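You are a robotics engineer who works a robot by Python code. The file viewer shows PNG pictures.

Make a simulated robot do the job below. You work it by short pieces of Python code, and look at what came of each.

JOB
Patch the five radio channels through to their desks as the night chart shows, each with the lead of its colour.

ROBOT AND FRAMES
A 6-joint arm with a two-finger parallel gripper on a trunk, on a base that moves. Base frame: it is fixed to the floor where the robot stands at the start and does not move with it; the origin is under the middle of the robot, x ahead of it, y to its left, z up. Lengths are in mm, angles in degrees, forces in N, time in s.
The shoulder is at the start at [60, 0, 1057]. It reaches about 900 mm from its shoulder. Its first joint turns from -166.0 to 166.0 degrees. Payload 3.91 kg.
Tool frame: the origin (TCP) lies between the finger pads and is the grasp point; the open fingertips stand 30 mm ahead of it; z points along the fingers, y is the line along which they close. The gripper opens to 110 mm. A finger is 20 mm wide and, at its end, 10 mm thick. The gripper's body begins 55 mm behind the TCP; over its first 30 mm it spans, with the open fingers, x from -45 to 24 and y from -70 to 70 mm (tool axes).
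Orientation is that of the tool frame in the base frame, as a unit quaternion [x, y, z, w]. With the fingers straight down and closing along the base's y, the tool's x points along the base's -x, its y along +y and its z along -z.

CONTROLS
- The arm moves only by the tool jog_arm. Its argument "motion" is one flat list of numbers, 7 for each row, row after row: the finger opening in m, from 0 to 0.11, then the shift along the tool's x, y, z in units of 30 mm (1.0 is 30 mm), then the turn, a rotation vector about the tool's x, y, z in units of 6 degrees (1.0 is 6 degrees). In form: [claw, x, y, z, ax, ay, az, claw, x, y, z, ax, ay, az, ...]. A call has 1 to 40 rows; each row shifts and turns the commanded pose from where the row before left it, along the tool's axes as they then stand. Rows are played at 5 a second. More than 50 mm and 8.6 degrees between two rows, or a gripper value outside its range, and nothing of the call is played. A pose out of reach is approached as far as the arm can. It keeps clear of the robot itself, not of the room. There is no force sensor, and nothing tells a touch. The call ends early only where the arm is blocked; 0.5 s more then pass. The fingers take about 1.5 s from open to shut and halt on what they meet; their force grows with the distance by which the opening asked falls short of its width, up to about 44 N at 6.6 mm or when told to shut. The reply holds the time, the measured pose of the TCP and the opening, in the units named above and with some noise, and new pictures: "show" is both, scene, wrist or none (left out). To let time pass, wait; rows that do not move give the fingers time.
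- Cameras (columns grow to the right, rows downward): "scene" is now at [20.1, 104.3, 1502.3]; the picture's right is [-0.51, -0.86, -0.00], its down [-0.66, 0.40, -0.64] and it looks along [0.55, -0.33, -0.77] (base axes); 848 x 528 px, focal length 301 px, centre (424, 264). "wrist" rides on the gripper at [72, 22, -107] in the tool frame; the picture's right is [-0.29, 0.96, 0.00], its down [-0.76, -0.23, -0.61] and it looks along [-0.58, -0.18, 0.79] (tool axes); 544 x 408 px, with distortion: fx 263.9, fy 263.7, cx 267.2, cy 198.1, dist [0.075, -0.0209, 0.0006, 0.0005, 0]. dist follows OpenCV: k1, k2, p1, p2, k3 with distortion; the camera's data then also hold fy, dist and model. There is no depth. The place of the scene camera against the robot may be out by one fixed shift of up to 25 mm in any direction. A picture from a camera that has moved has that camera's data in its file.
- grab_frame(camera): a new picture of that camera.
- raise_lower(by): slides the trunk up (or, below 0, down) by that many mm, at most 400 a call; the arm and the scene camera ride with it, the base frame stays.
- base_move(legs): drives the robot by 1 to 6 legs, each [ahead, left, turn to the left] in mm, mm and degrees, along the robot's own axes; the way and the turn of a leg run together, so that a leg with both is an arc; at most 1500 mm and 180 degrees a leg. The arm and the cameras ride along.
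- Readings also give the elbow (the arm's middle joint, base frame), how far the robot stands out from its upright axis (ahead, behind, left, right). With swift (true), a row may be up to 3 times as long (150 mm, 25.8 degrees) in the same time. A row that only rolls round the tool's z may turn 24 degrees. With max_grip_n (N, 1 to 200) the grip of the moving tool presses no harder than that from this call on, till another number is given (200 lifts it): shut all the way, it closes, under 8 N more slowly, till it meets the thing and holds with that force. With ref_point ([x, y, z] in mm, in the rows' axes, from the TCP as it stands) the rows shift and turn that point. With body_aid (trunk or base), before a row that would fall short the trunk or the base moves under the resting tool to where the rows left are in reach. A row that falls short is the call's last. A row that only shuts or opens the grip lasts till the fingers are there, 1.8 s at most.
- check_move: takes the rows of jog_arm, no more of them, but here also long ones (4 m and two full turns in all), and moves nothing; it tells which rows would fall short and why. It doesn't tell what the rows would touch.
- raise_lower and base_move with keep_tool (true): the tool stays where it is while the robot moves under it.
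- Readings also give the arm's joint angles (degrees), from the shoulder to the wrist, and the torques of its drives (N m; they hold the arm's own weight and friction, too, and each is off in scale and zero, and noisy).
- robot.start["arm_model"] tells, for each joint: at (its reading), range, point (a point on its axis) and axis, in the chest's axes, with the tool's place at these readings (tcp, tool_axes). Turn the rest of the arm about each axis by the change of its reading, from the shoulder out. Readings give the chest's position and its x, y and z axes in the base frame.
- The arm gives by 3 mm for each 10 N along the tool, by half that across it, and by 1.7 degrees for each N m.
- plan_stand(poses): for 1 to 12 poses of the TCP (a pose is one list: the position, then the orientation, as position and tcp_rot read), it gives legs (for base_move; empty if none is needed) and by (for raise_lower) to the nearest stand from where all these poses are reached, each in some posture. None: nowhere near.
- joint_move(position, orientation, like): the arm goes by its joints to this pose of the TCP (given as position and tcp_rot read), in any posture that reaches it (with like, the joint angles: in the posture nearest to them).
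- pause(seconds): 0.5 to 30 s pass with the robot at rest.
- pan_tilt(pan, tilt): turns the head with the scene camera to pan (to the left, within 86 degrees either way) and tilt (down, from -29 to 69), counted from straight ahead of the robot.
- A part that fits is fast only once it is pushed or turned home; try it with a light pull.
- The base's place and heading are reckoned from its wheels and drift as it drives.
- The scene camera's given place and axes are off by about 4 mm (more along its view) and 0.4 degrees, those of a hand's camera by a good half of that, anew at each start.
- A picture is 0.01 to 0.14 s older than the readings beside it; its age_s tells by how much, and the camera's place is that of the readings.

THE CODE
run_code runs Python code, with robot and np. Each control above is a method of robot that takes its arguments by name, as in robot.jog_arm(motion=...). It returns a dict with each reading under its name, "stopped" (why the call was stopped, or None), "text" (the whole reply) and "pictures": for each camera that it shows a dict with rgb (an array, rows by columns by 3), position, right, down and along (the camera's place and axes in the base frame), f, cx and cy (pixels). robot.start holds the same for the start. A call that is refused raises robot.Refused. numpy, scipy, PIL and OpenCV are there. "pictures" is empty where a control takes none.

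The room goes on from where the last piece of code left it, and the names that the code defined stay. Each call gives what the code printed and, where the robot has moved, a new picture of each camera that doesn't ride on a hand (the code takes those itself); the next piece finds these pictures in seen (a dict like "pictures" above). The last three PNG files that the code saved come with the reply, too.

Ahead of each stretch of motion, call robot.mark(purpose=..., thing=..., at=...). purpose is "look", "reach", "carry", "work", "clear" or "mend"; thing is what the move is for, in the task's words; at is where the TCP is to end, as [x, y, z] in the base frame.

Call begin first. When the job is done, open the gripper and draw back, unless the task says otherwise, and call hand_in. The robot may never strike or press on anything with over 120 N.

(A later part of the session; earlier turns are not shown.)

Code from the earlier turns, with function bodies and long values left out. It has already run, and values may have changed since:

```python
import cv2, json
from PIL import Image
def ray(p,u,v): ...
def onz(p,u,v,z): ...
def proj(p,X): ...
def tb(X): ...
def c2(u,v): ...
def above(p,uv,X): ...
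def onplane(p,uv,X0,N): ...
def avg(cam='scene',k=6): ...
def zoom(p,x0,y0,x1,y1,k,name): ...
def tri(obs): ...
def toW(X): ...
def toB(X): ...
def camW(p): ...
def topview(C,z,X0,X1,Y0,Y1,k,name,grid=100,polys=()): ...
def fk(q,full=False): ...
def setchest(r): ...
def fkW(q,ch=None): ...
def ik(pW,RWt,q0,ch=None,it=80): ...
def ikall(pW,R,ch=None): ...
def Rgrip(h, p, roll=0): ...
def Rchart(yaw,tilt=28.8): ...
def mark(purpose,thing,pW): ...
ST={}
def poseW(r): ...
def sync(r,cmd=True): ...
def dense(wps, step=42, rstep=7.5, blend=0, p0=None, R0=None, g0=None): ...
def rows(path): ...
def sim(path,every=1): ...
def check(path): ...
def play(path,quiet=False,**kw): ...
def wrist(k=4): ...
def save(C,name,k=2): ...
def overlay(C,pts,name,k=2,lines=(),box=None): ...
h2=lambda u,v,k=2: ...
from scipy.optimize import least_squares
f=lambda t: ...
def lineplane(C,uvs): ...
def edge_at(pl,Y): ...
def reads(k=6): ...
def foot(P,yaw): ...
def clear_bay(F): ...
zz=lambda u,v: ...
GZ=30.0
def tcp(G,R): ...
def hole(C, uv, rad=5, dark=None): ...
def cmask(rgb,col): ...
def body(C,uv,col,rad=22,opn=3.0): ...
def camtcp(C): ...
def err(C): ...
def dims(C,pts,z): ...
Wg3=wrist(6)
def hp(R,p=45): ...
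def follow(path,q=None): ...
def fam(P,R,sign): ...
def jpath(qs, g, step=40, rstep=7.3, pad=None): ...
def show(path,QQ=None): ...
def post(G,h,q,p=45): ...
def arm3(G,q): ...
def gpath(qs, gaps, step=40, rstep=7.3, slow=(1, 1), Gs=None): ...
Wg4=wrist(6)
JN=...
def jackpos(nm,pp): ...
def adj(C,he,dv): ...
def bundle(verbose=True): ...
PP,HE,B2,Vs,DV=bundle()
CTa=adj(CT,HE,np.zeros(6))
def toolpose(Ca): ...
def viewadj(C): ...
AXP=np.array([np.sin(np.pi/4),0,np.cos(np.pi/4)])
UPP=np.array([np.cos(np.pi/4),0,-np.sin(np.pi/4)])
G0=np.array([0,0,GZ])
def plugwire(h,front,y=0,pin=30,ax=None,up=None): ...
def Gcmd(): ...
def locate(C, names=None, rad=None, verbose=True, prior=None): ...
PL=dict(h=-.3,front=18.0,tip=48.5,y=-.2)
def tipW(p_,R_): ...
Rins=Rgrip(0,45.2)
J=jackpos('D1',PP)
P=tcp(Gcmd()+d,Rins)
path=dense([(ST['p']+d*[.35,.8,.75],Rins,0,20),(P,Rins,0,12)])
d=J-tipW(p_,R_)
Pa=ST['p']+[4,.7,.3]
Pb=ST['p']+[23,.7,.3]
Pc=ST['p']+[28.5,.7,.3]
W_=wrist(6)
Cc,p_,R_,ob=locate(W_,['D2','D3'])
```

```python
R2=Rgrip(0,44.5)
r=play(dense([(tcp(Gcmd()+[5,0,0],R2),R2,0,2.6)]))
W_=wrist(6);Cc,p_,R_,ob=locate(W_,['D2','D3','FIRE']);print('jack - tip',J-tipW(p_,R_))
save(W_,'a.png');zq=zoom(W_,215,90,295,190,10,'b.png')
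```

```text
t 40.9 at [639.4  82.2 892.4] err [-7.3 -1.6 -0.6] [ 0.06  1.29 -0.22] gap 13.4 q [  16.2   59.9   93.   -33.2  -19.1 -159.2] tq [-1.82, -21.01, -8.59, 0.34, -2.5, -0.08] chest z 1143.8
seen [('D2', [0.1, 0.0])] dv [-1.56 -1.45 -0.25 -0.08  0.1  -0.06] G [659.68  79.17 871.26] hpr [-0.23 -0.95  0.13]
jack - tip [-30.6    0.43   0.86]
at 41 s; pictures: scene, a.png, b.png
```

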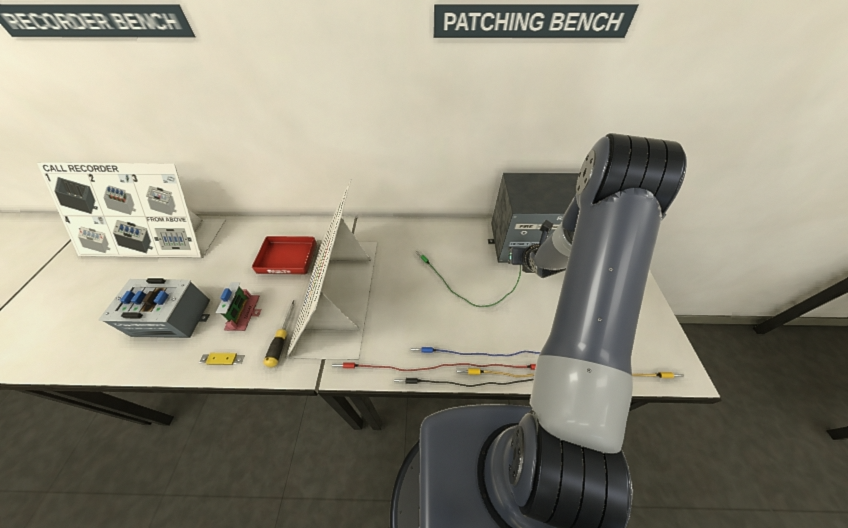

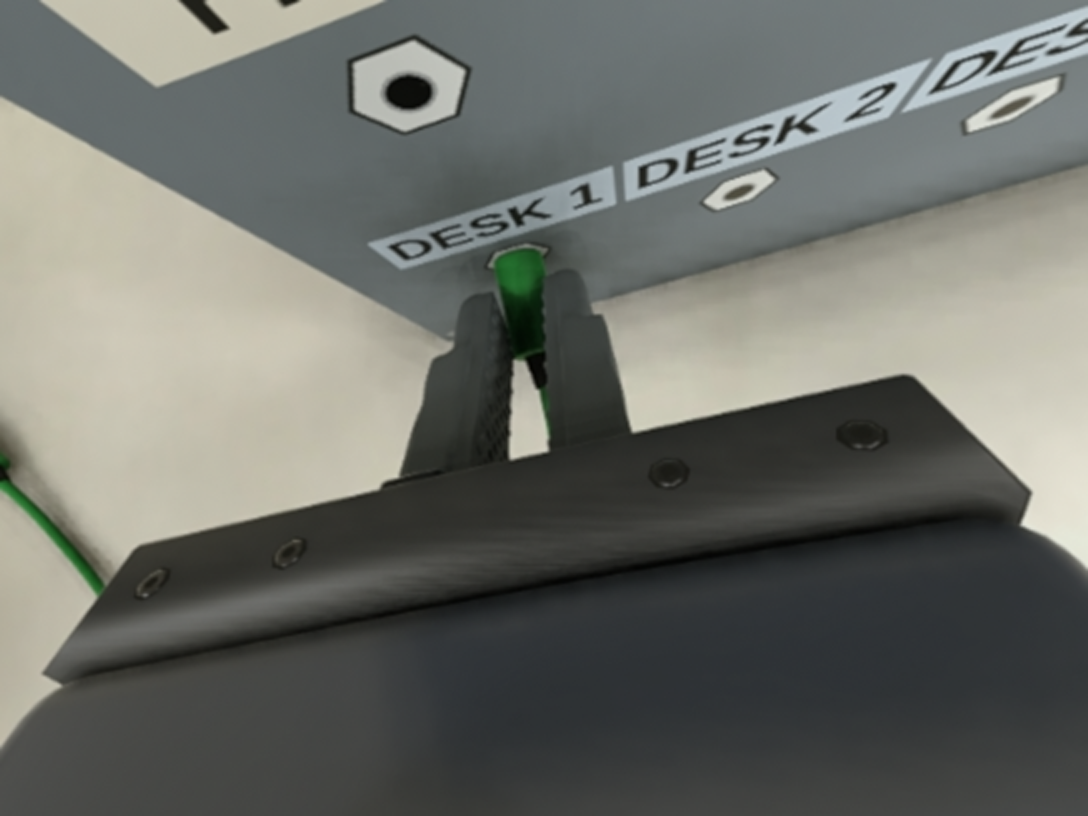

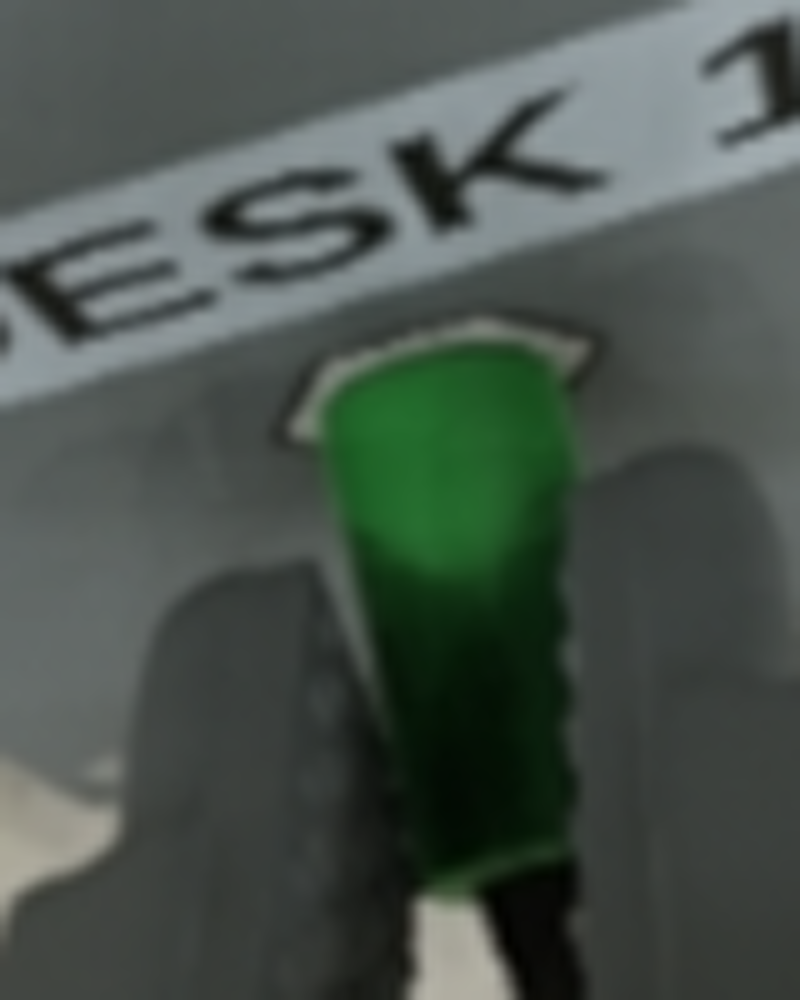

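```python
r=play(dense([(ST['p']+[3,0,0],None,0,3)]))
W_=wrist(6);Cc,p_,R_,ob=locate(W_,['D2','D3','FIRE']);print('pressed: jack - tip',J-tipW(p_,R_),ob)
zoom(W_,215,90,295,190,8,'a.png')
R2=Rgrip(0,45.2)
r=play(dense([(tcp(Gcmd()+[-11.5,0,0],R2),R2,0,6)]))
W_=wrist(6);Cc,p_,R_,ob=locate(W_,['D2','D3','FIRE']);print('pulled: jack - tip',J-tipW(p_,R_),ob)
zoom(W_,215,90,295,190,8,'b.png')
```

```text
t 41.3 at [639.5  82.2 892.4] err [-10.2  -1.7  -0.6] [ 0.06  1.29 -0.22] gap 13.4 q [  16.2   59.9   92.9  -33.2  -18.9 -159.1] tq [-2.73, -21.92, -11.15, 0.4, -3.25, 0.0] chest z 1143.9
seen [('D2', [0.1, 0.0])] dv [-1.62 -1.48 -0.27 -0.08  0.1  -0.06] G [659.72  79.2  871.3 ] hpr [-0.26 -1.01  0.14]
pressed: jack - tip [-30.64   0.43   0.88] [('D2', array([368.98,  95.73]))]
t 42.0 at [639.3  82.3 892.3] err [ 0.8 -1.6 -0.9] [-0.1   0.24 -0.27] gap 13.4 q [  16.3   59.7   93.6  -32.1  -19.8 -160.3] tq [0.56, -19.74, -2.56, 0.04, -0.79, -0.04] chest z 1143.8
seen [] dv [0. 0. 0. 0. 0. 0.] G [662.17  79.76 873.06] hpr [-0.17 -0.51  0.13]
pulled: jack - tip [-33.1   -0.21  -1.3 ] []
at 42 s; pictures: scene, a.png, b.png
```

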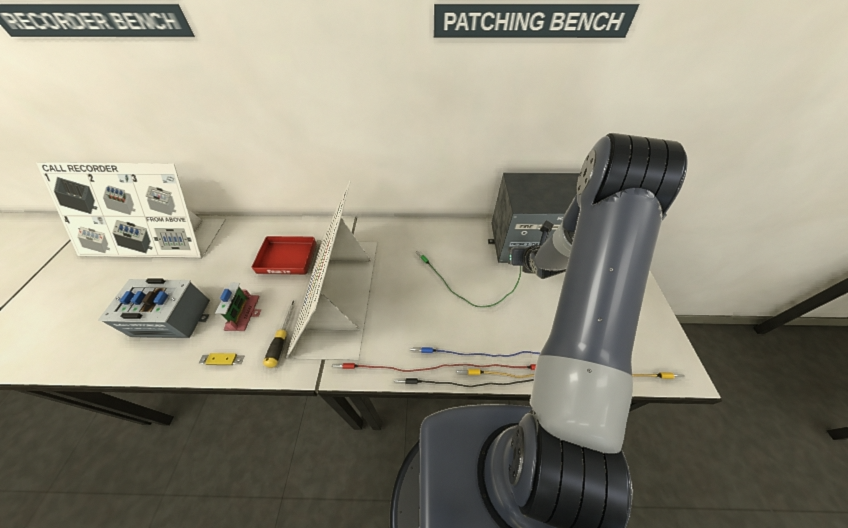

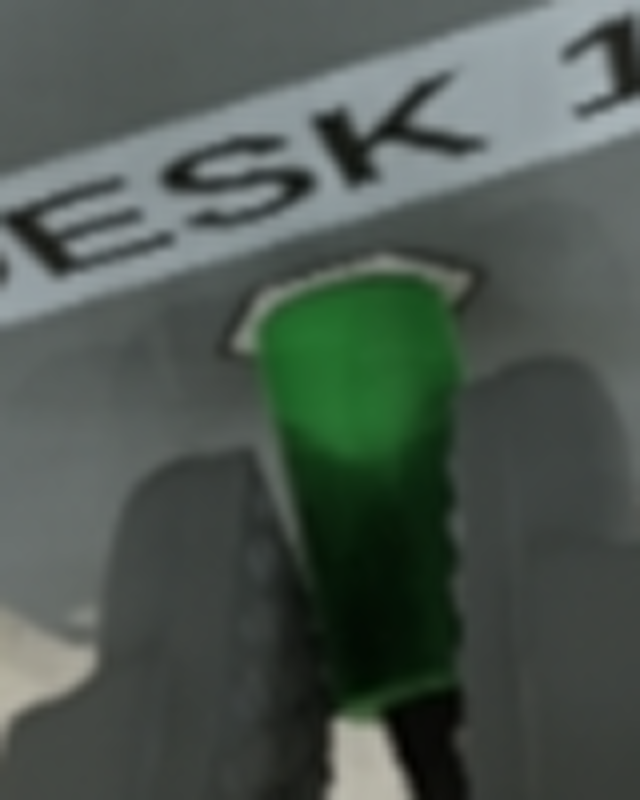

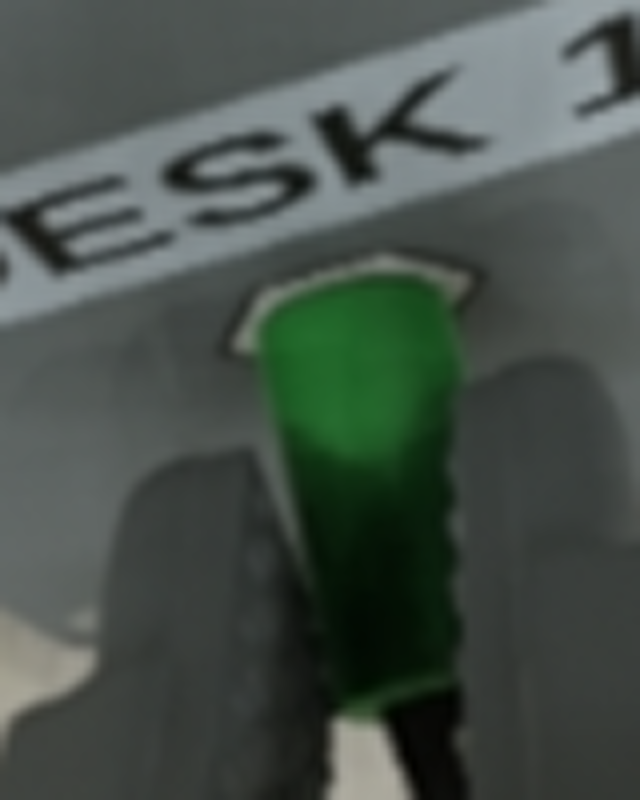

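```python
Wd1=W_
def qcmd(): return ik(ST['p'],ST['R'],ST['q'])[0]
def release(name,back=45):
    R=ST['R'];P=ST['p']+[1,0,0]
    mark('clear',name,P-R[:,2]*back)
    return [[P,R,30.],[P-R[:,2]*12,R,30.],[P-R[:,2]*back,R,30.]]
def hover_post(G,h,sign,p=45):
    R=Rgrip(h,p);return fam(tcp(G,R),R,sign)
rel=release('green lead, first plug')
q0=follow(rel)
Gb=np.array([364.7,-124.4,810])
q1=post((570,50,955),0,q0)
qe=hover_post(Gb+[0,12,55],-90,-1)
pth,QQ=gpath([q0,q1,qe],30,slow=(1,2));show(pth,QQ);check(rel+pth)
# rectified look at a jack, for a better finder
def rect(C,X,half=16,k=4):
    a=np.arange(-half,half+1e-6,1/k);Yg,Zg=np.meshgrid(-a,-a)
    uv=proj(C,np.stack([np.full(Yg.size,X[0]),X[1]+Yg.ravel(),X[2]+Zg.ravel()],1)).reshape(*Yg.shape,2).astype(np.float32)
    ok=(uv[...,0]>0)&(uv[...,0]<C['rgb'].shape[1]-1)&(uv[...,1]>0)&(uv[...,1]<C['rgb'].shape[0]-1)
    return cv2.remap(C['rgb'],uv[...,0],uv[...,1],cv2.INTER_CUBIC),ok
Ca=adj(Wd1,HE,np.array([-1.6,-1.5,-.3,-.08,.1,-.06]))
Image.fromarray(np.hstack([rect(Ca,jackpos(nm,PP),16,10)[0] for nm in ('FIRE','D2','D3')]+[rect(viewadj(Wg4),jackpos('D1',PP),16,10)[0]])).save('a.png')
```

```text
0 G [605.  71. 929.] hpr [1. 0. 0.] [  21.   48.  106.  -40.  -22. -157.]
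1 G [579.  56. 952.] hpr [1. 0. 0.] [  24.   43.  110.  -47.  -23. -152.]
2 G [547.  35. 955.] hpr [-2. -2. -2.] [  29.   41.  113.  -56.  -22. -144.]
3 G [516.  14. 954.] hpr [-7. -5. -4.] [  33.   38.  114.  -65.  -20. -133.]
4 G [491.  -4. 952.] hpr [-13.  -9.  -5.] [  36.   37.  116.  -72.  -17. -123.]
5 G [470. -18. 950.] hpr [-19. -12.  -5.] [  37.   35.  116.  -78.  -13. -113.]
6 G [453. -31. 946.] hpr [-26. -15.  -5.] [  38.   35.  117.  -82.   -9. -104.]
7 G [438. -42. 942.] hpr [-32. -17.  -3.] [ 38.  35. 117. -87.  -5. -95.]
8 G [425. -52. 936.] hpr [-39. -18.  -2.] [ 37.  35. 118. -90.  -0. -85.]
9 G [414. -62. 930.] hpr [-47. -18.  -0.] [ 37.  36. 118. -94.   5. -76.]
10 G [404. -70. 923.] hpr [-54. -18.   1.] [ 36.  38. 118. -96.  10. -67.]
11 G [395. -78. 915.] hpr [-61. -16.   3.] [ 34.  40. 118. -99.  15. -58.]
12 G [387. -86. 907.] hpr [-67. -14.   4.] [  33.   42.  117. -101.   20.  -49.]
13 G [380. -93. 897.] hpr [-74. -11.   4.] [  32.   45.  117. -103.   25.  -40.]
14 G [ 374. -100.  887.] hpr [-80.  -8.   4.] [  31.   49.  116. -105.   31.  -30.]
15 G [ 369. -106.  876.] hpr [-85.  -4.   2.] [  29.   53.  115. -107.   36.  -21.]
16 G [ 365. -112.  865.] hpr [-90.   0.  -0.] [  28.   57.  114. -108.   41.  -12.]
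every row is in reach
at 42 s; pictures: scene, a.png
```

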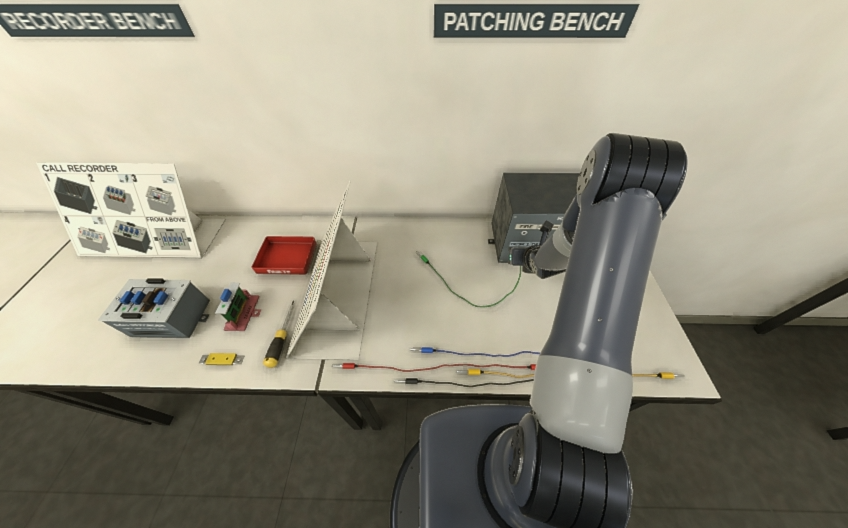

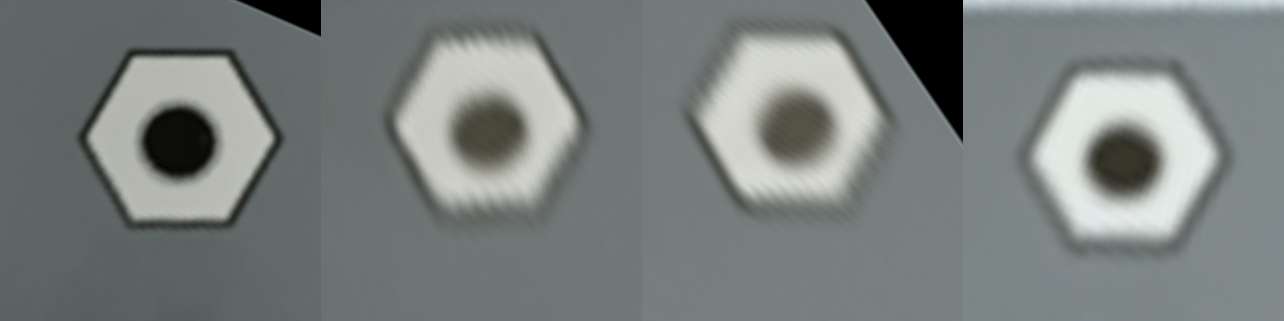

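```python
yy,xx=np.mgrid[-48:49,-48:49]/4
hexd=np.max([np.abs(xx*np.sin(a)+yy*np.cos(a)) for a in (0,np.pi/3,2*np.pi/3)],0)
TPL=np.where(np.hypot(xx,yy)<3.8,50,np.where(hexd<8.2,215,np.where(hexd<9.1,60,120))).astype(np.float32);TPL=cv2.GaussianBlur(TPL,(0,0),2.5)
def findjack(Ca,C,nm,thr=.72):
    X=jackpos(nm,PP)
    if (X-Ca['position'])@Ca['along']<40: return None
    u=proj(Ca,X)[0]
    if not(4<u[0]<540 and 4<u[1]<404):return None
    im,ok=rect(Ca,X,20,4);g=im.astype(np.float32).mean(2);g[~ok]=np.median(g[ok])
    M=cv2.matchTemplate(g,TPL,cv2.TM_CCOEFF_NORMED);y,x=np.unravel_index(M.argmax(),M.shape)
    if M.max()<thr:return None
    u=proj(Ca,X+[0,-(x-32)/4,-(y-32)/4])[0];rr=int(max(4,min(16,264*7/np.linalg.norm(X-Ca['position']))))
    h_=hole(C,u,rr)
    if h_ is None: h_=hole(C,u,4)
    if h_ is None or np.linalg.norm(h_-u)>2.5: return None
    return h_
def locate(C,skip=(),verbose=True):
    Ca=adj(C,HE,np.zeros(6));ob=[]
    for nm in JN:
        if nm in skip or nm in DONE: continue
        u=findjack(Ca,C,nm)
        if u is not None: ob.append((nm,u))
    def res(dv):
        Cc=adj(C,HE,dv);return np.concatenate([dv[:3]/1.2,dv[3:]/.15]+[(proj(Cc,jackpos(nm,PP))[0]-u)/.25 for nm,u in ob])
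    o=least_squares(res,np.zeros(6));Cc=adj(C,HE,o.x);p_,R_=toolpose(Cc)
    if verbose: print('seen',[(nm,(proj(Cc,jackpos(nm,PP))[0]-u).round(1).tolist()) for nm,u in ob],'dv',o.x,'G',p_+R_[:,2]*GZ,'hpr',hp(R_))
    return Cc,p_,R_,ob
DONE={'D1'}
locate(Wd1)
r=play(rel,quiet=True)
mark('reach','blue lead, first plug',tcp(Gb,Rgrip(-90,45)))
r=play(pth)
Wh=wrist(6);save(Wh,'a.png');C5=camW(avg());zoom(C5,400,165,740,400,4,'b.png')
```

```text
seen [('FIRE', [-0.0, 0.1]), ('D2', [-0.0, -0.2]), ('D3', [0.1, 0.1])] dv [-2.9  -0.07 -0.88 -0.08  0.03 -0.06] G [659.2   79.43 872.12] hpr [-0.23 -0.55  0.21]
t 47.5 at [365.  -92.2 886.8] err [ 0.2 -1.   0.6] [-0.49 -0.17 -0.22] gap 30.4 q [  28.    56.8  114.1 -108.2   42.   -11.8] tq [0.93, -14.94, -1.43, -0.18, 0.74, -0.01] chest z 1144.3
at 48 s; pictures: scene, a.png, b.png
```

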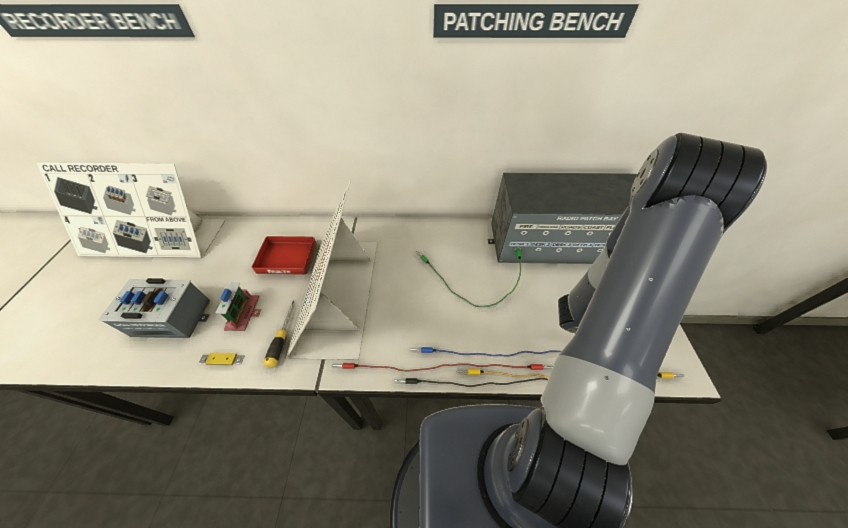

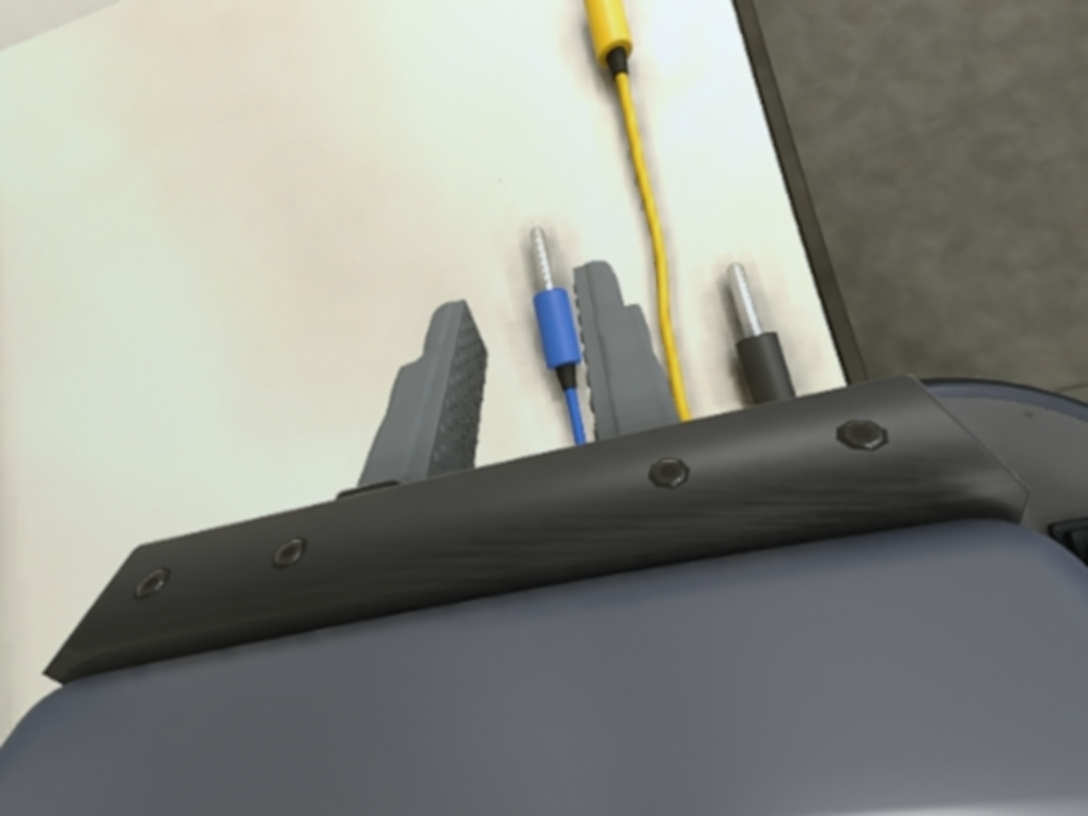

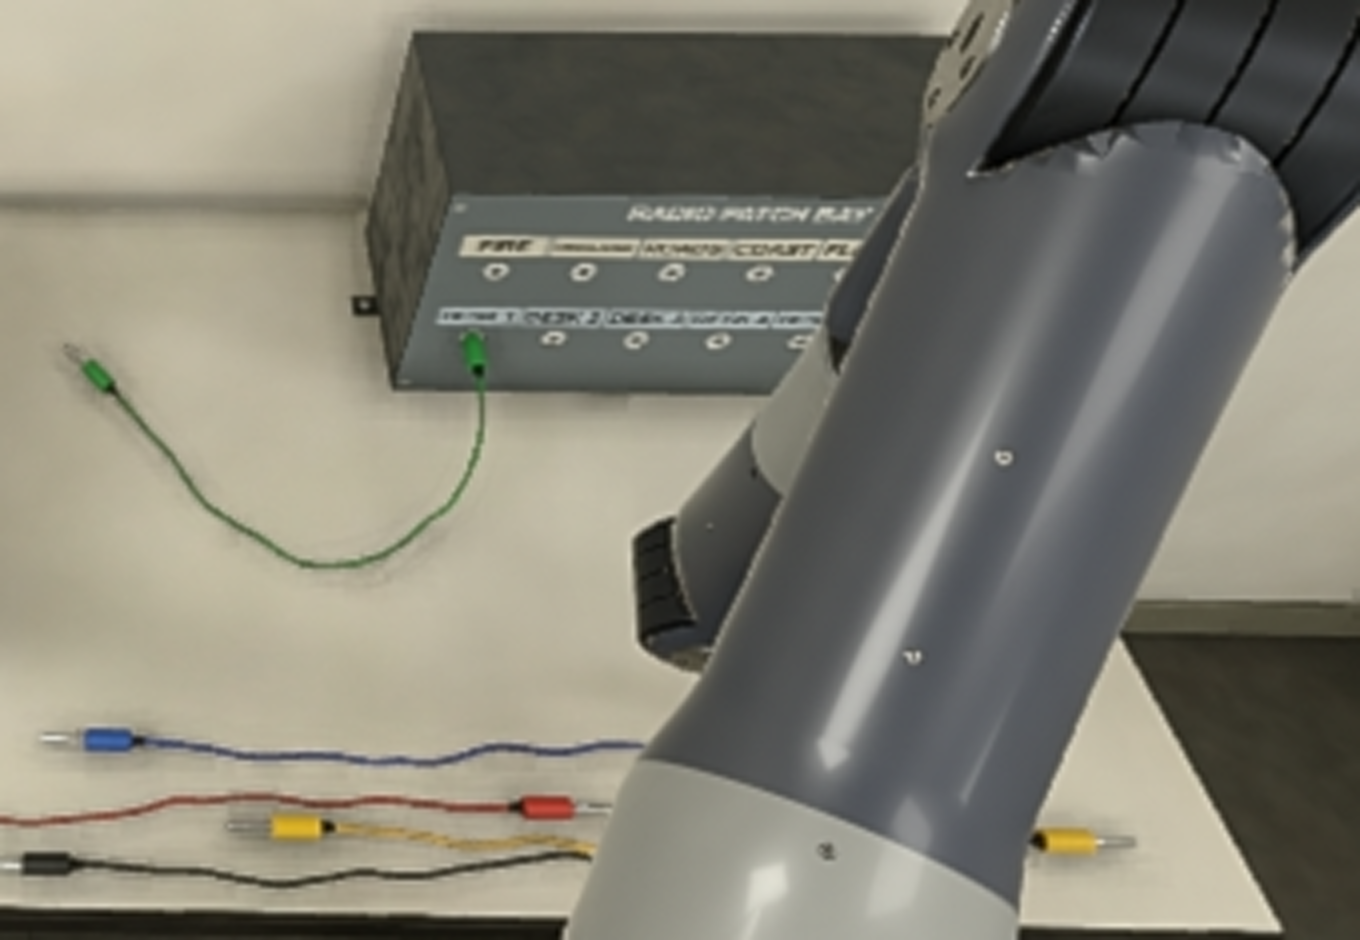

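```python
ZP=809.6
def findplug(C,uv,col,hguess,z=ZP,rad=34):
    Ca=adj(C,HE,np.zeros(6));b=body(C,uv,col,rad,7)
    c,sz,a=dims(Ca,b,z)
    a=hguess+((a-hguess+90)%180-90);p_,R_=toolpose(Ca);Gc=p_+R_[:,2]*GZ
    print(col,'centre',c,'size',sz,'heading %.1f'%a,'G cam',Gc,'G read',ST['pm']+ST['Rm'][:,2]*GZ,'G cmd',Gcmd())
    return np.r_[c,z],a,Gc
def descend(c,h,Gc,gap=28,dz=.5,back=2.3,p=45.2):
    a=np.array([np.cos(np.radians(h)),np.sin(np.radians(h)),0]);R=Rgrip(h,p)
    E=Gc-Gcmd();E[2]=.5*(E[2]+(ST['pm']+ST['Rm'][:,2]*GZ-Gcmd())[2])
    G=c-a*back+[0,0,dz]-E
    path=dense([(tcp(G+[0,0,22]-a*2,R),R,gap,22),(tcp(G+[0,0,6],R),R,gap,17),(tcp(G,R),R,gap,7)])
    return path
c,h,Gc=findplug(Wh,h2(557,328),'blue',-90)
path=descend(c,h,Gc);sim(path,9)
mark('reach','blue lead, first plug',path[-1][0])
r=play(path+[[path[-1][0],path[-1][1],0]])
Wk=wrist(6);save(Wk,'a.png');zq=zoom(Wk,225,70,295,195,10,'b.png')
p_,R_=toolpose(adj(Wk,HE,np.zeros(6)));print(p_+R_[:,2]*GZ,hp(R_))
```

```text
blue centre [ 362.96 -126.1 ] size [13.59 30.62] heading -90.2 G cam [ 363.56 -115.21  866.67] G read [ 364.94 -113.61  865.77] G cmd [ 364.77 -112.46  864.96]
0 [365. -95. 869.] [  29.   60.  113. -110.   42.  -10.] dq 3 
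3 [ 364. -100.  830.] [  29.   67.  109. -115.   43.   -5.] dq 1 
t 49.2 at [ 363.3 -100.7  832. ] err [-0.9 -0.8  1.9] [-0.44  0.01  0.08] gap 13.2 q [  29.5   67.   109.5 -115.2   43.6   -4.4] tq [-0.01, -17.42, -0.07, 0.01, 0.88, -0.05] chest z 1144.2
[ 362.45 -122.43  811.45] [-90.1    0.05  -0.  ]
at 49 s; pictures: scene, a.png, b.png
```

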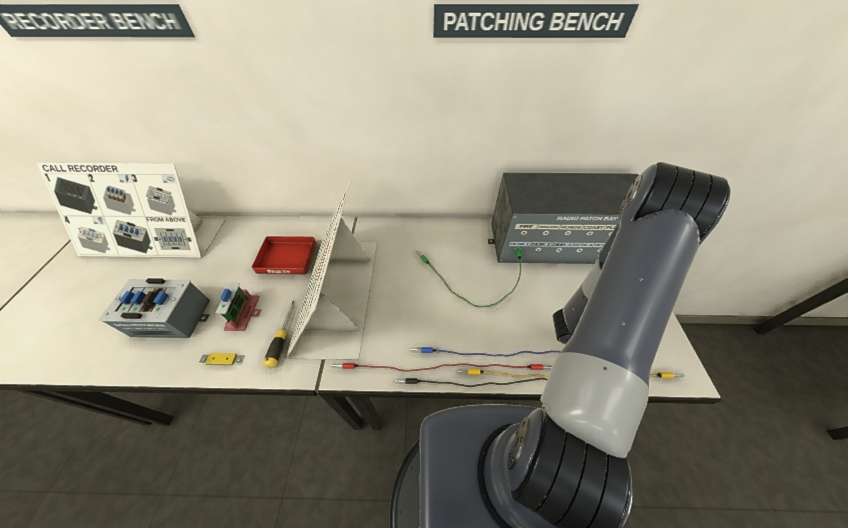

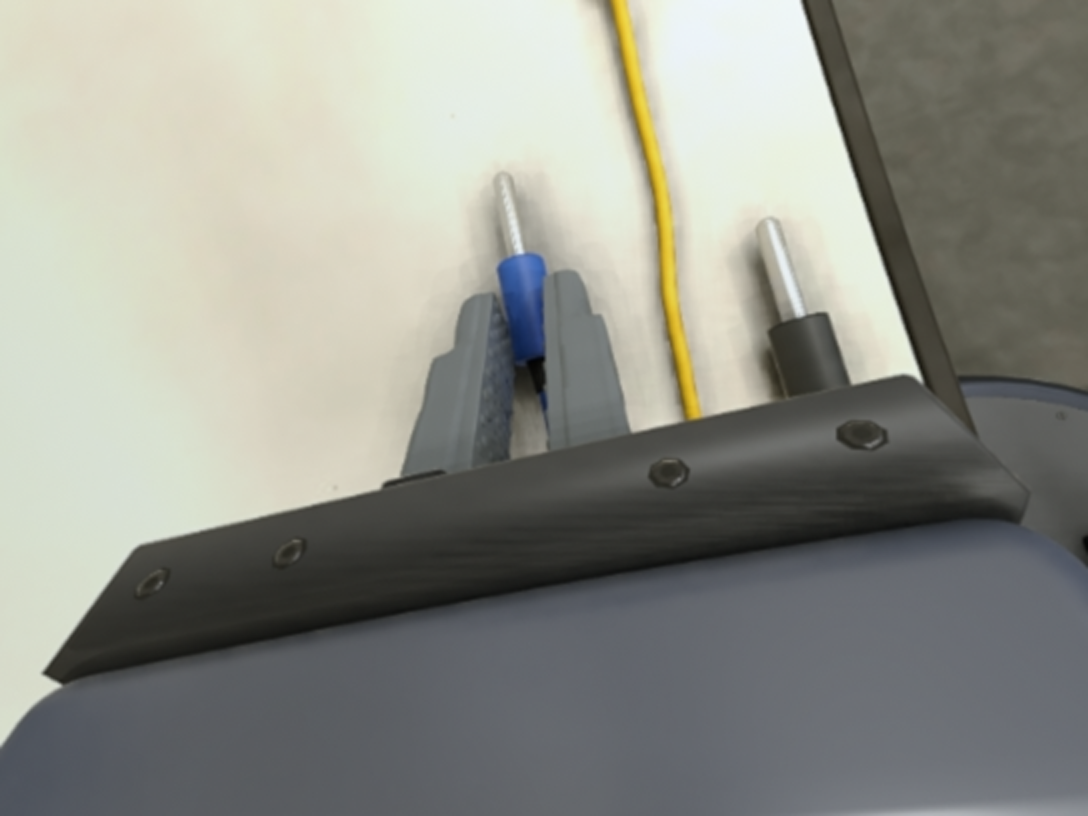

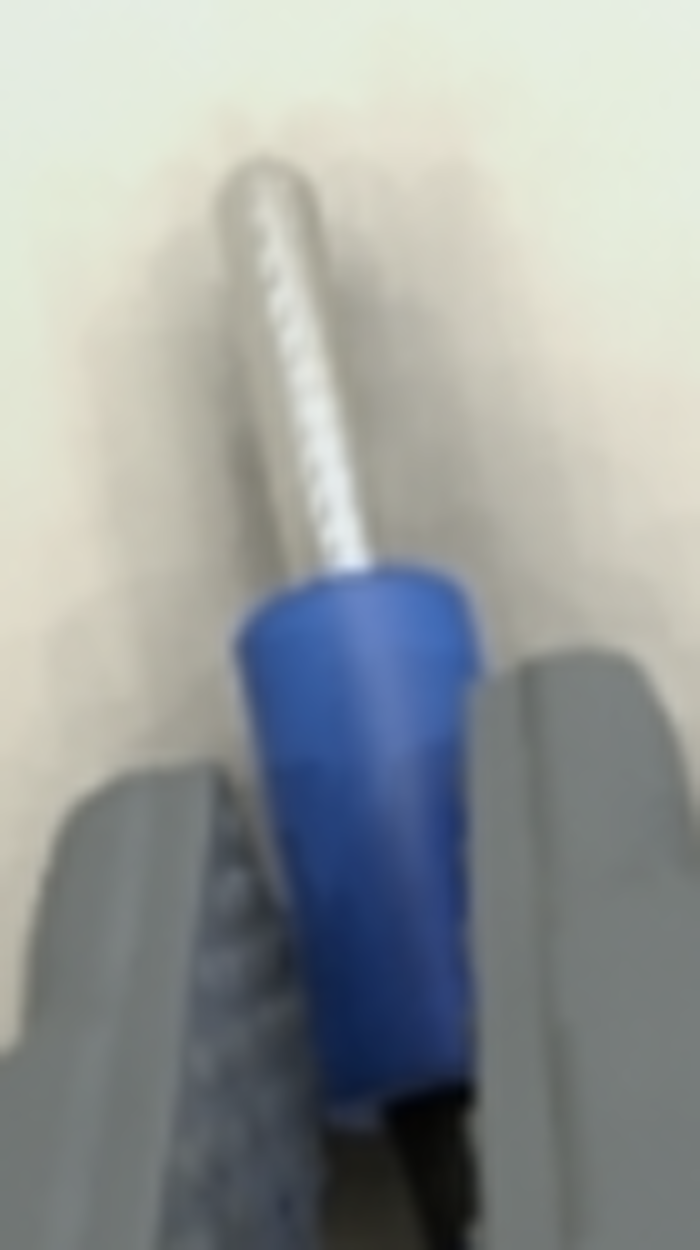

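```python
from scipy.ndimage import map_coordinates,gaussian_filter
DIM=dict(R=7.,L=30.,pin=30.,r=3.15)
def plugframe(x):
    h,fr,y,yaw,pit=x[:5];ey=np.array([0,1.,0])
    ax=AXP*np.cos(np.radians(pit))+UPP*np.sin(np.radians(pit));ax=ax*np.cos(np.radians(yaw))+ey*np.sin(np.radians(yaw))
    c=G0-AXP*7+UPP*h+ey*y
    return c+ax*(fr+7),ax
def outline(x,dim=DIM):
    F,ax=plugframe(x);cam=CTa['position'];pts=[];tags=[]
    def frame(P):
        v=cam-P;v=v-ax*(v@ax);d=np.linalg.norm(v);v/=d;w=np.cross(ax,v);w*=np.sign(w[1]);return v,w,d
    v,w,d=frame(F)
    def side(s_,r_,sg): return F+ax*s_+r_*(sg*w*np.sqrt(1-(r_/d)**2)+v*r_/d)
    curves=[]
    for sg in (-1,1): curves.append([side(s_,dim['r'],sg) for s_ in np.linspace(7,dim['pin']-4.5,10)])
    T=F+ax*(dim['pin']-dim['r']);vv=(cam-T)/np.linalg.norm(cam-T);a1=ax-vv*(ax@vv);a1/=np.linalg.norm(a1);a2=np.cross(vv,a1)
    curves.append([T+dim['r']*(a1*np.cos(t)+a2*np.sin(t)) for t in np.linspace(-1.1,1.1,9)])
    curves.append([F+dim['R']*(v*np.cos(t)+w*np.sin(t)) for t in np.linspace(-1.15,1.15,12)])
    curves.append([side(s_,dim['R'],-1) for s_ in np.linspace(-2,-16,9)])
    curves.append([side(s_,dim['R'],1) for s_ in np.linspace(-1.5,-3.5,3)])
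    curves.append([F-ax*dim['L']+dim['R']*(v*np.cos(t)+w*np.sin(t)) for t in np.linspace(-.45,.1,5)])
    return [proj(CTa,np.array(c_)) for c_ in curves]
def fitplug(C,x0=(-.5,17.5,0,0,0),name=None,dim=DIM,sig=(2.5,5,.25,.8,.5),prior=(-1,17.5,-.1,0,0),use=(0,1,2,3,4,5,6)):
    im=np.stack([gaussian_filter(C['rgb'][...,i].astype(float),.5) for i in range(3)]);x=np.array(x0,float)
    for it,rng in enumerate((3.5,2,1.5,1.2)):
        cs=outline(x,dim);tg=[];ts=np.arange(-rng,rng+.01,.1)
        for ci,c_ in enumerate(cs):
            if ci not in use: continue
            tan=np.gradient(c_,axis=0);nr=np.stack([-tan[:,1],tan[:,0]],1);nr/=np.linalg.norm(nr,axis=1)[:,None]
            for j,(u,n_) in enumerate(zip(c_,nr)):
                S=u+ts[:,None]*n_;val=lambda S:np.stack([map_coordinates(ch,[S[:,1],S[:,0]],order=3,prefilter=False) for ch in imf],1)
                if it==0 and ci==use[0] and j==0:
                    from scipy.ndimage import spline_filter
                    imf=[spline_filter(ch) for ch in im]
                g=np.linalg.norm(val(S+.4*n_)-val(S-.4*n_),axis=1);k=g.argmax()
                if 0<k<len(ts)-1 and g[k]>5: tg.append((ci,j,S[k],n_))
        def res(x):
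            cs=outline(x,dim);return np.r_[[(cs[ci][j]-u)@n_/.45 for ci,j,u,n_ in tg],(x-prior)/np.array(sig)]
        o=least_squares(res,x,loss='soft_l1');x=o.x
    if name:
        k=10;x0_,y0_=225,70;I=cv2.resize(C['rgb'][70:195,225:295],None,fx=k,fy=k,interpolation=cv2.INTER_CUBIC)
        for c_ in outline(x,dim): cv2.polylines(I,[(((c_-[x0_,y0_]+.5)*k-.5)*16).astype(np.int32)],False,(255,0,255),1,cv2.LINE_AA,4)
        for ci,j,u,n_ in tg: cv2.circle(I,tuple((((u-[x0_,y0_]+.5)*k-.5)).astype(int).tolist()),2,(0,255,255),-1)
        Image.fromarray(I).save(name)
    F,ax=plugframe(x);T=F+ax*dim['pin']-G0
    print('plug h,front,y,yaw,pitch',x,'tip ahead %.1f up %.1f y %.1f'%(T@AXP,T@UPP,T[1]),'n',len(tg),'rms %.2f'%np.sqrt(np.mean(o.fun[:-5]**2)))
    return x
xg=fitplug(Wg3,name='a.png');fitplug(Wg4);xb=fitplug(Wk,name='b.png')
```

```text
plug h,front,y,yaw,pitch [ 0.18 17.39  0.01 -0.79 -0.39] tip ahead 47.4 up -0.2 y -0.7 n 48 rms 0.76
plug h,front,y,yaw,pitch [ 1.63 16.82  0.23 -0.62 -1.24] tip ahead 46.8 up 0.5 y -0.4 n 53 rms 0.73
plug h,front,y,yaw,pitch [ 0.16 15.85  0.09  0.36 -0.75] tip ahead 45.8 up -0.5 y 0.4 n 49 rms 0.49
at 49 s; pictures: a.png, b.png
```

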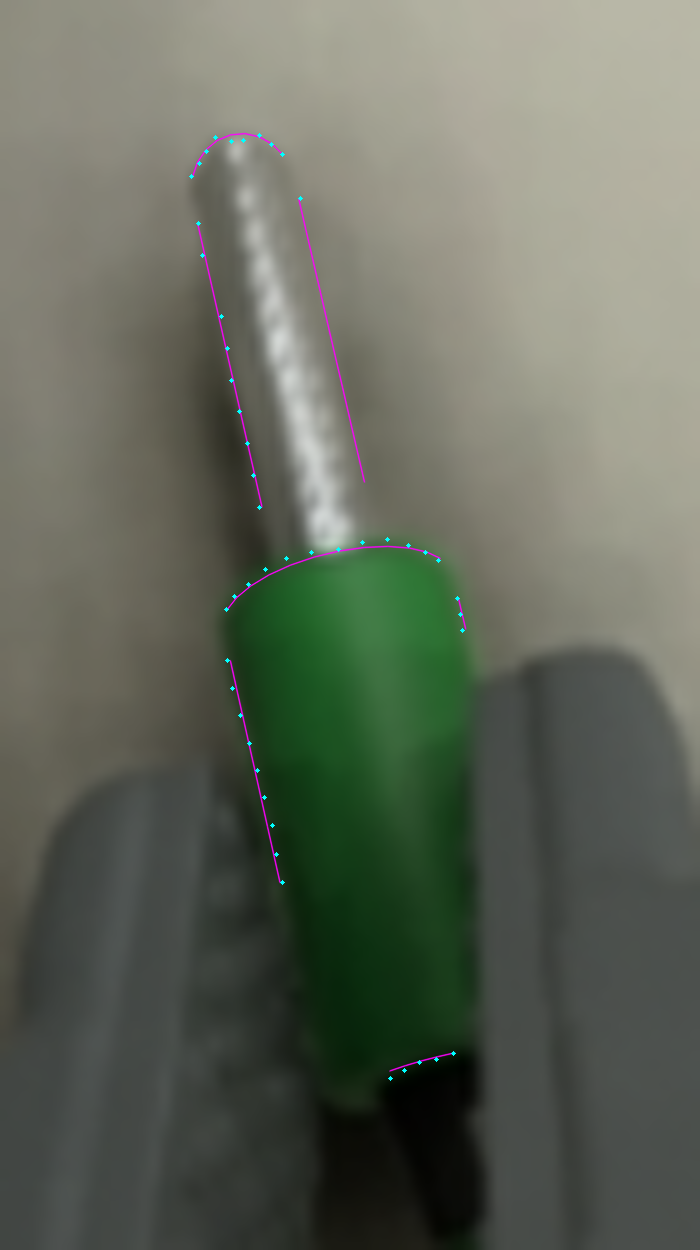

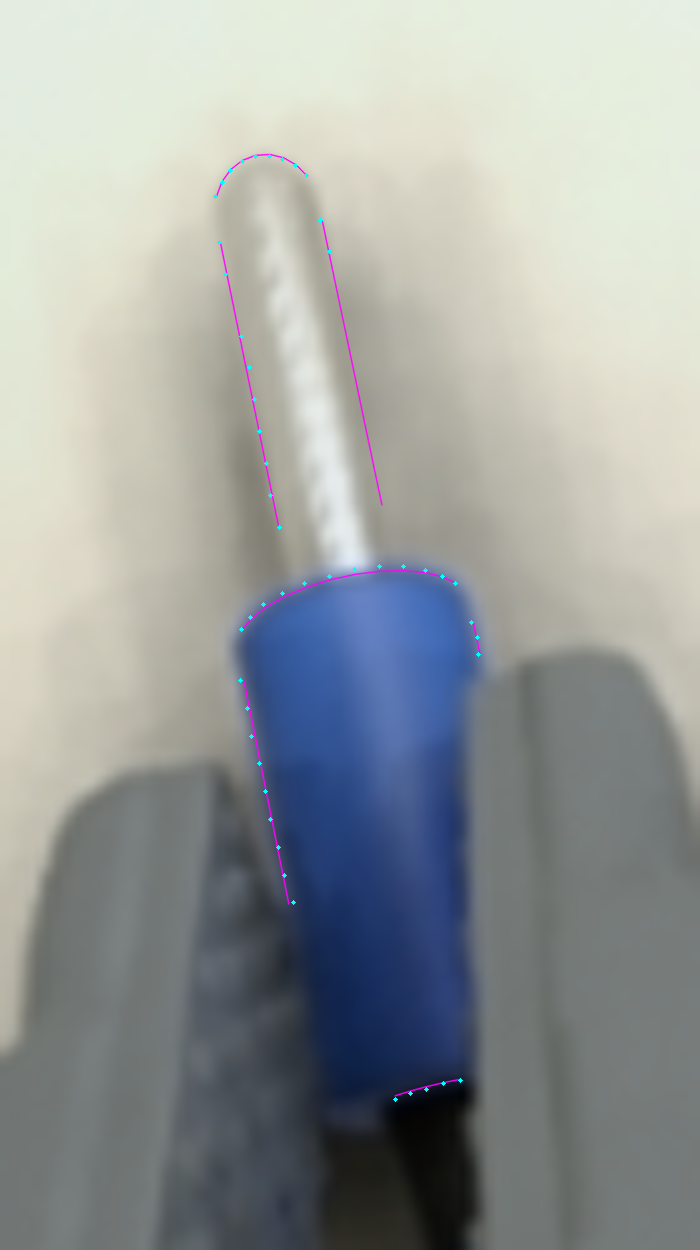

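```python
def carry(jack,via,sign,what,dist=14,lift=35,E=np.array([-.5,-2.3,.3]),run=True):
    q0=qcmd();h0=hp(ST['R'])[0];G=Gcmd();Rin=Rgrip(0,45.0)
    Ge=jackpos(jack,PP)-[dist+PL['tip'],0,PL['h']]-E
    qe=fam(tcp(Ge,Rin),Rin,sign);qp=post(Ge+[-28,0,8],0,qe)
    q1=post(G+[4,0,lift],h0,q0);qs=[q0,q1];Gs=[G,G+[4,0,lift]]
    L=np.cumsum([0]+[np.linalg.norm(np.array(b)-np.array(a)) for a,b in zip([Gs[1]]+list(via),list(via)+[Ge+[-28,0,8]])])
    for v,l in zip(via,L[1:]):
        q=q1+(qp-q1)*l/L[-1];qs.append(arm3(np.array(v,float),q));Gs.append(np.array(v,float))
    qs+=[qp,qe];Gs+=[Ge+[-28,0,8],Ge]
    pth,QQ=gpath(qs,0,slow=(3,3),Gs=Gs)
    pth[-1]=[tcp(Ge,Rin),Rin,0]
    if not run: show(pth,QQ);check(pth);return pth
    txt=robot.check_move(motion=rows(pth))['text'];assert 'every row' in txt,txt
    mark('carry',what,tcp(Ge+[dist+30,0,0],Rin))
    play(pth);return pth
PL=dict(h=-1.0,front=16.4,tip=46.6,y=.3)
pth=carry('D2',[(450,-75,905)],-1,'blue lead, first plug to DESK 2',run=False)
```

```text
0 G [ 366. -121.  827.] hpr [-90.   0.  -0.] [  29.   64.  110. -113.   43.   -7.]
1 G [ 376. -119.  860.] hpr [-89.  -1.   1.] [  29.   57.  112. -106.   39.  -17.]
2 G [ 393. -110.  880.] hpr [-83.  -6.   3.] [  29.   52.  112. -100.   33.  -31.]
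3 G [ 409. -100.  892.] hpr [-77. -10.   3.] [ 29.  48. 111. -96.  28. -42.]
4 G [425. -91. 899.] hpr [-71. -13.   3.] [ 30.  46. 111. -91.  22. -52.]
5 G [440. -81. 904.] hpr [-64. -15.   2.] [ 30.  44. 110. -87.  17. -63.]
6 G [456. -71. 905.] hpr [-57. -17.   0.] [ 31.  44. 109. -83.  12. -73.]
7 G [468. -61. 904.] hpr [-49. -19.  -2.] [ 31.  44. 109. -78.   7. -84.]
8 G [479. -50. 903.] hpr [-41. -19.  -3.] [ 32.  44. 109. -73.   2. -95.]
9 G [490. -39. 902.] hpr [-34. -18.  -5.] [  33.   45.  109.  -68.   -3. -106.]
10 G [500. -28. 900.] hpr [-27. -16.  -6.] [  33.   45.  109.  -64.   -8. -117.]
11 G [511. -17. 898.] hpr [-20. -13.  -7.] [  33.   47.  109.  -59.  -13. -127.]
12 G [524.  -5. 895.] hpr [-14. -10.  -6.] [  33.   48.  109.  -54.  -18. -138.]
13 G [539.   6. 891.] hpr [-8. -6. -4.] [  32.   51.  108.  -50.  -22. -148.]
14 G [563.  15. 886.] hpr [-3. -2. -2.] [  30.   54.  106.  -46.  -27. -156.]
15 G [599.  18. 877.] hpr [0. 0. 0.] [  28.   57.  101.  -45.  -27. -158.]
16 G [617.  18. 872.] hpr [0. 0. 0.] [  27.   59.   97.  -46.  -25. -156.]
every row is in reach
at 49 s; pictures: scene
```

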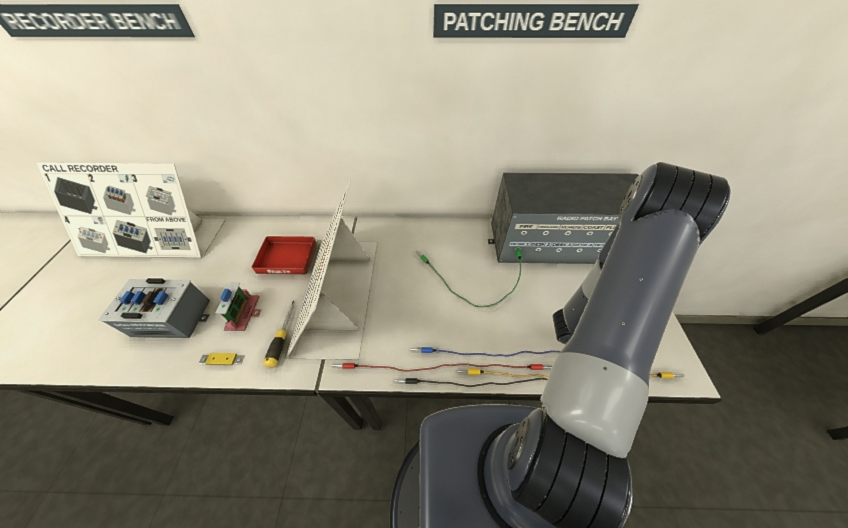

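```python
def look(jack,skip=(),fit=False,box=(215,30,295,150)):
    global W_,p_,R_,J
    W_=wrist(6);Cc,p_,R_,ob=locate(W_,skip);J=jackpos(jack,PP);print('jack - tip',J-tipW(p_,R_))
    save(W_,'a.png');zoom(W_,*box,8,'b.png')
    if fit: return fitplug(W_,x0=(0,PL['front']-.5,0,0,-.5))
carry('D2',[(450,-75,905)],-1,'blue lead, first plug to DESK 2')
look('D2',fit=True)
```

```text
t 53.1 at [596.3  18.1 890.3] err [ 0.2 -0.  -2.6] [-0.18  0.2  -0.16] gap 13.3 q [  26.8   59.    97.3  -45.5  -25.3 -156.3] tq [-0.12, -19.26, -3.55, 0.26, -0.71, -0.08] chest z 1144.3
seen [('D2', [-0.1, -0.0]), ('D3', [0.1, 0.0])] dv [-1.3  -1.14  0.35 -0.04  0.04 -0.06] G [615.56  15.6  870.96] hpr [-0.12 -0.25  0.28]
jack - tip [15.2   0.69  1.26]
plug h,front,y,yaw,pitch [ 0.47 15.63  0.07  0.81 -0.06] tip ahead 45.6 up 0.4 y 0.8 n 49 rms 0.66
at 53 s; pictures: scene, a.png, b.png
```

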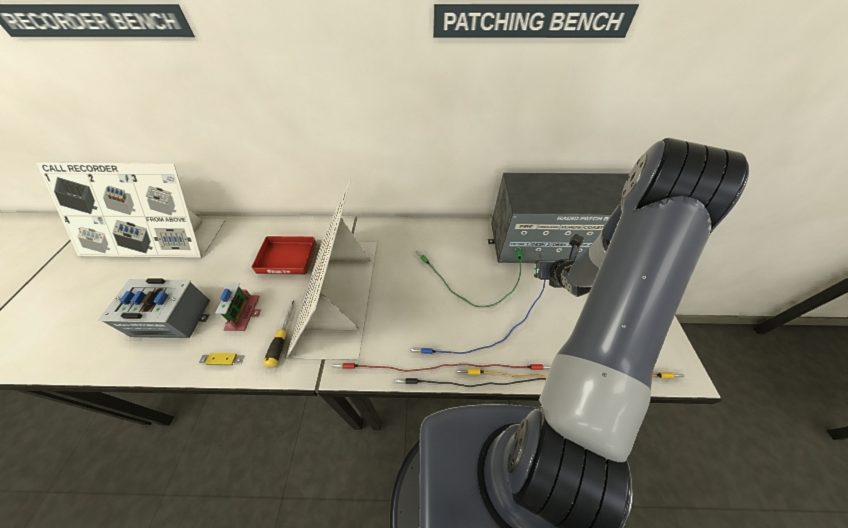

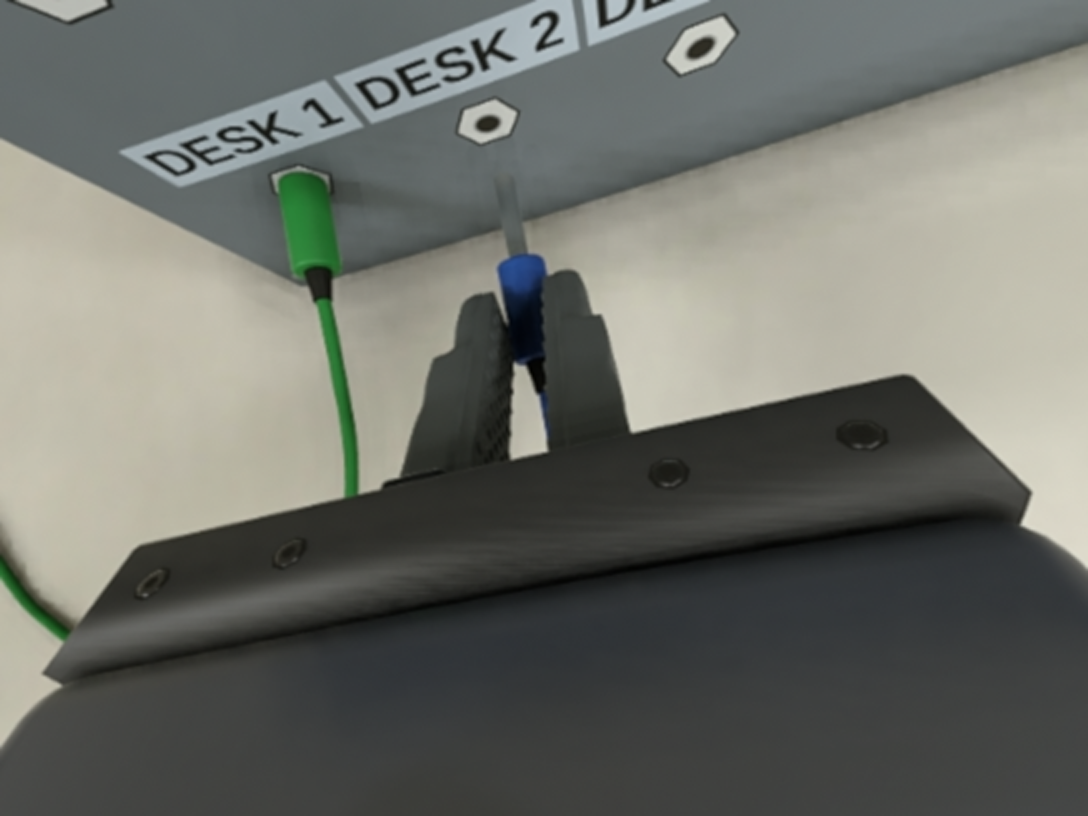

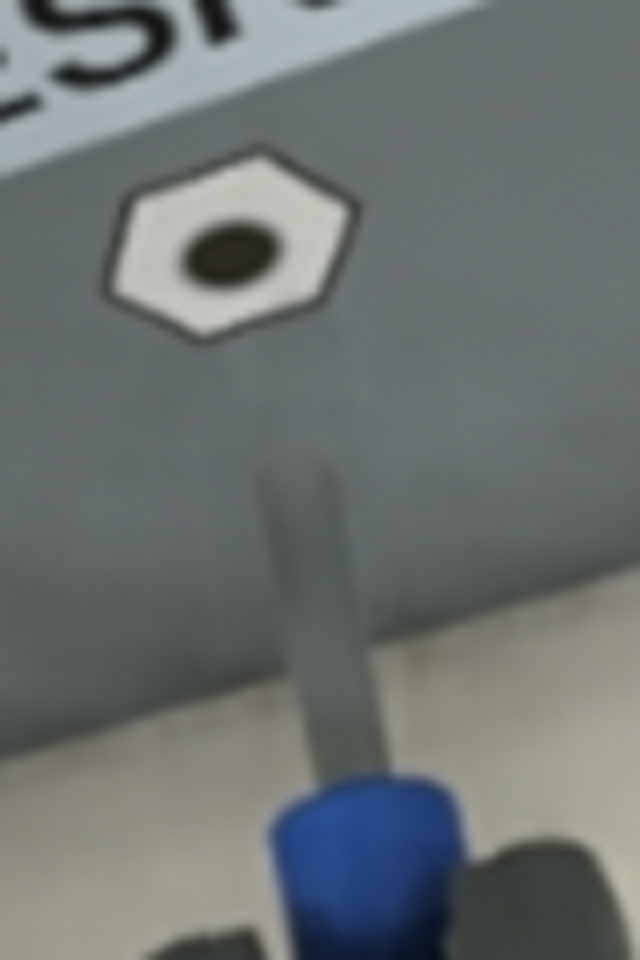

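```python
def ease(jack,what,depth=4.5):
    d=J-tipW(p_,R_);Pa=ST['p']+[d[0]-3,d[1],d[2]];Pb=Pa+[3+depth,0,0]
    mark('work',what,Pa+[33,0,0])
    play(dense([(Pa,None,0,7),(Pb,None,0,4)]))
    look(jack,skip=(jack,),box=(215,50,295,150))
PL=dict(h=-.7,front=16.3,tip=46.4,y=.6)
ease('D2','blue lead, first plug into DESK 2')
```

```text
t 54.4 at [615.9  19.1 893.9] err [-0.  -0.1  0. ] [-0.25  0.06 -0.04] gap 13.2 q [  25.6   59.7   93.8  -48.4  -23.1 -152.1] tq [0.3, -18.54, -3.27, 0.35, -0.61, -0.01] chest z 1144.3
seen [('FIRE', [0.0, 0.0]), ('D3', [-0.1, -0.1]), ('D4', [0.1, 0.1])] dv [-0.99 -0.98  0.42 -0.11 -0.   -0.04] G [635.15  15.92 873.5 ] hpr [ 0.03 -0.16  0.29]
jack - tip [-4.19  0.54 -1.65]
at 54 s; pictures: scene, a.png, b.png
```

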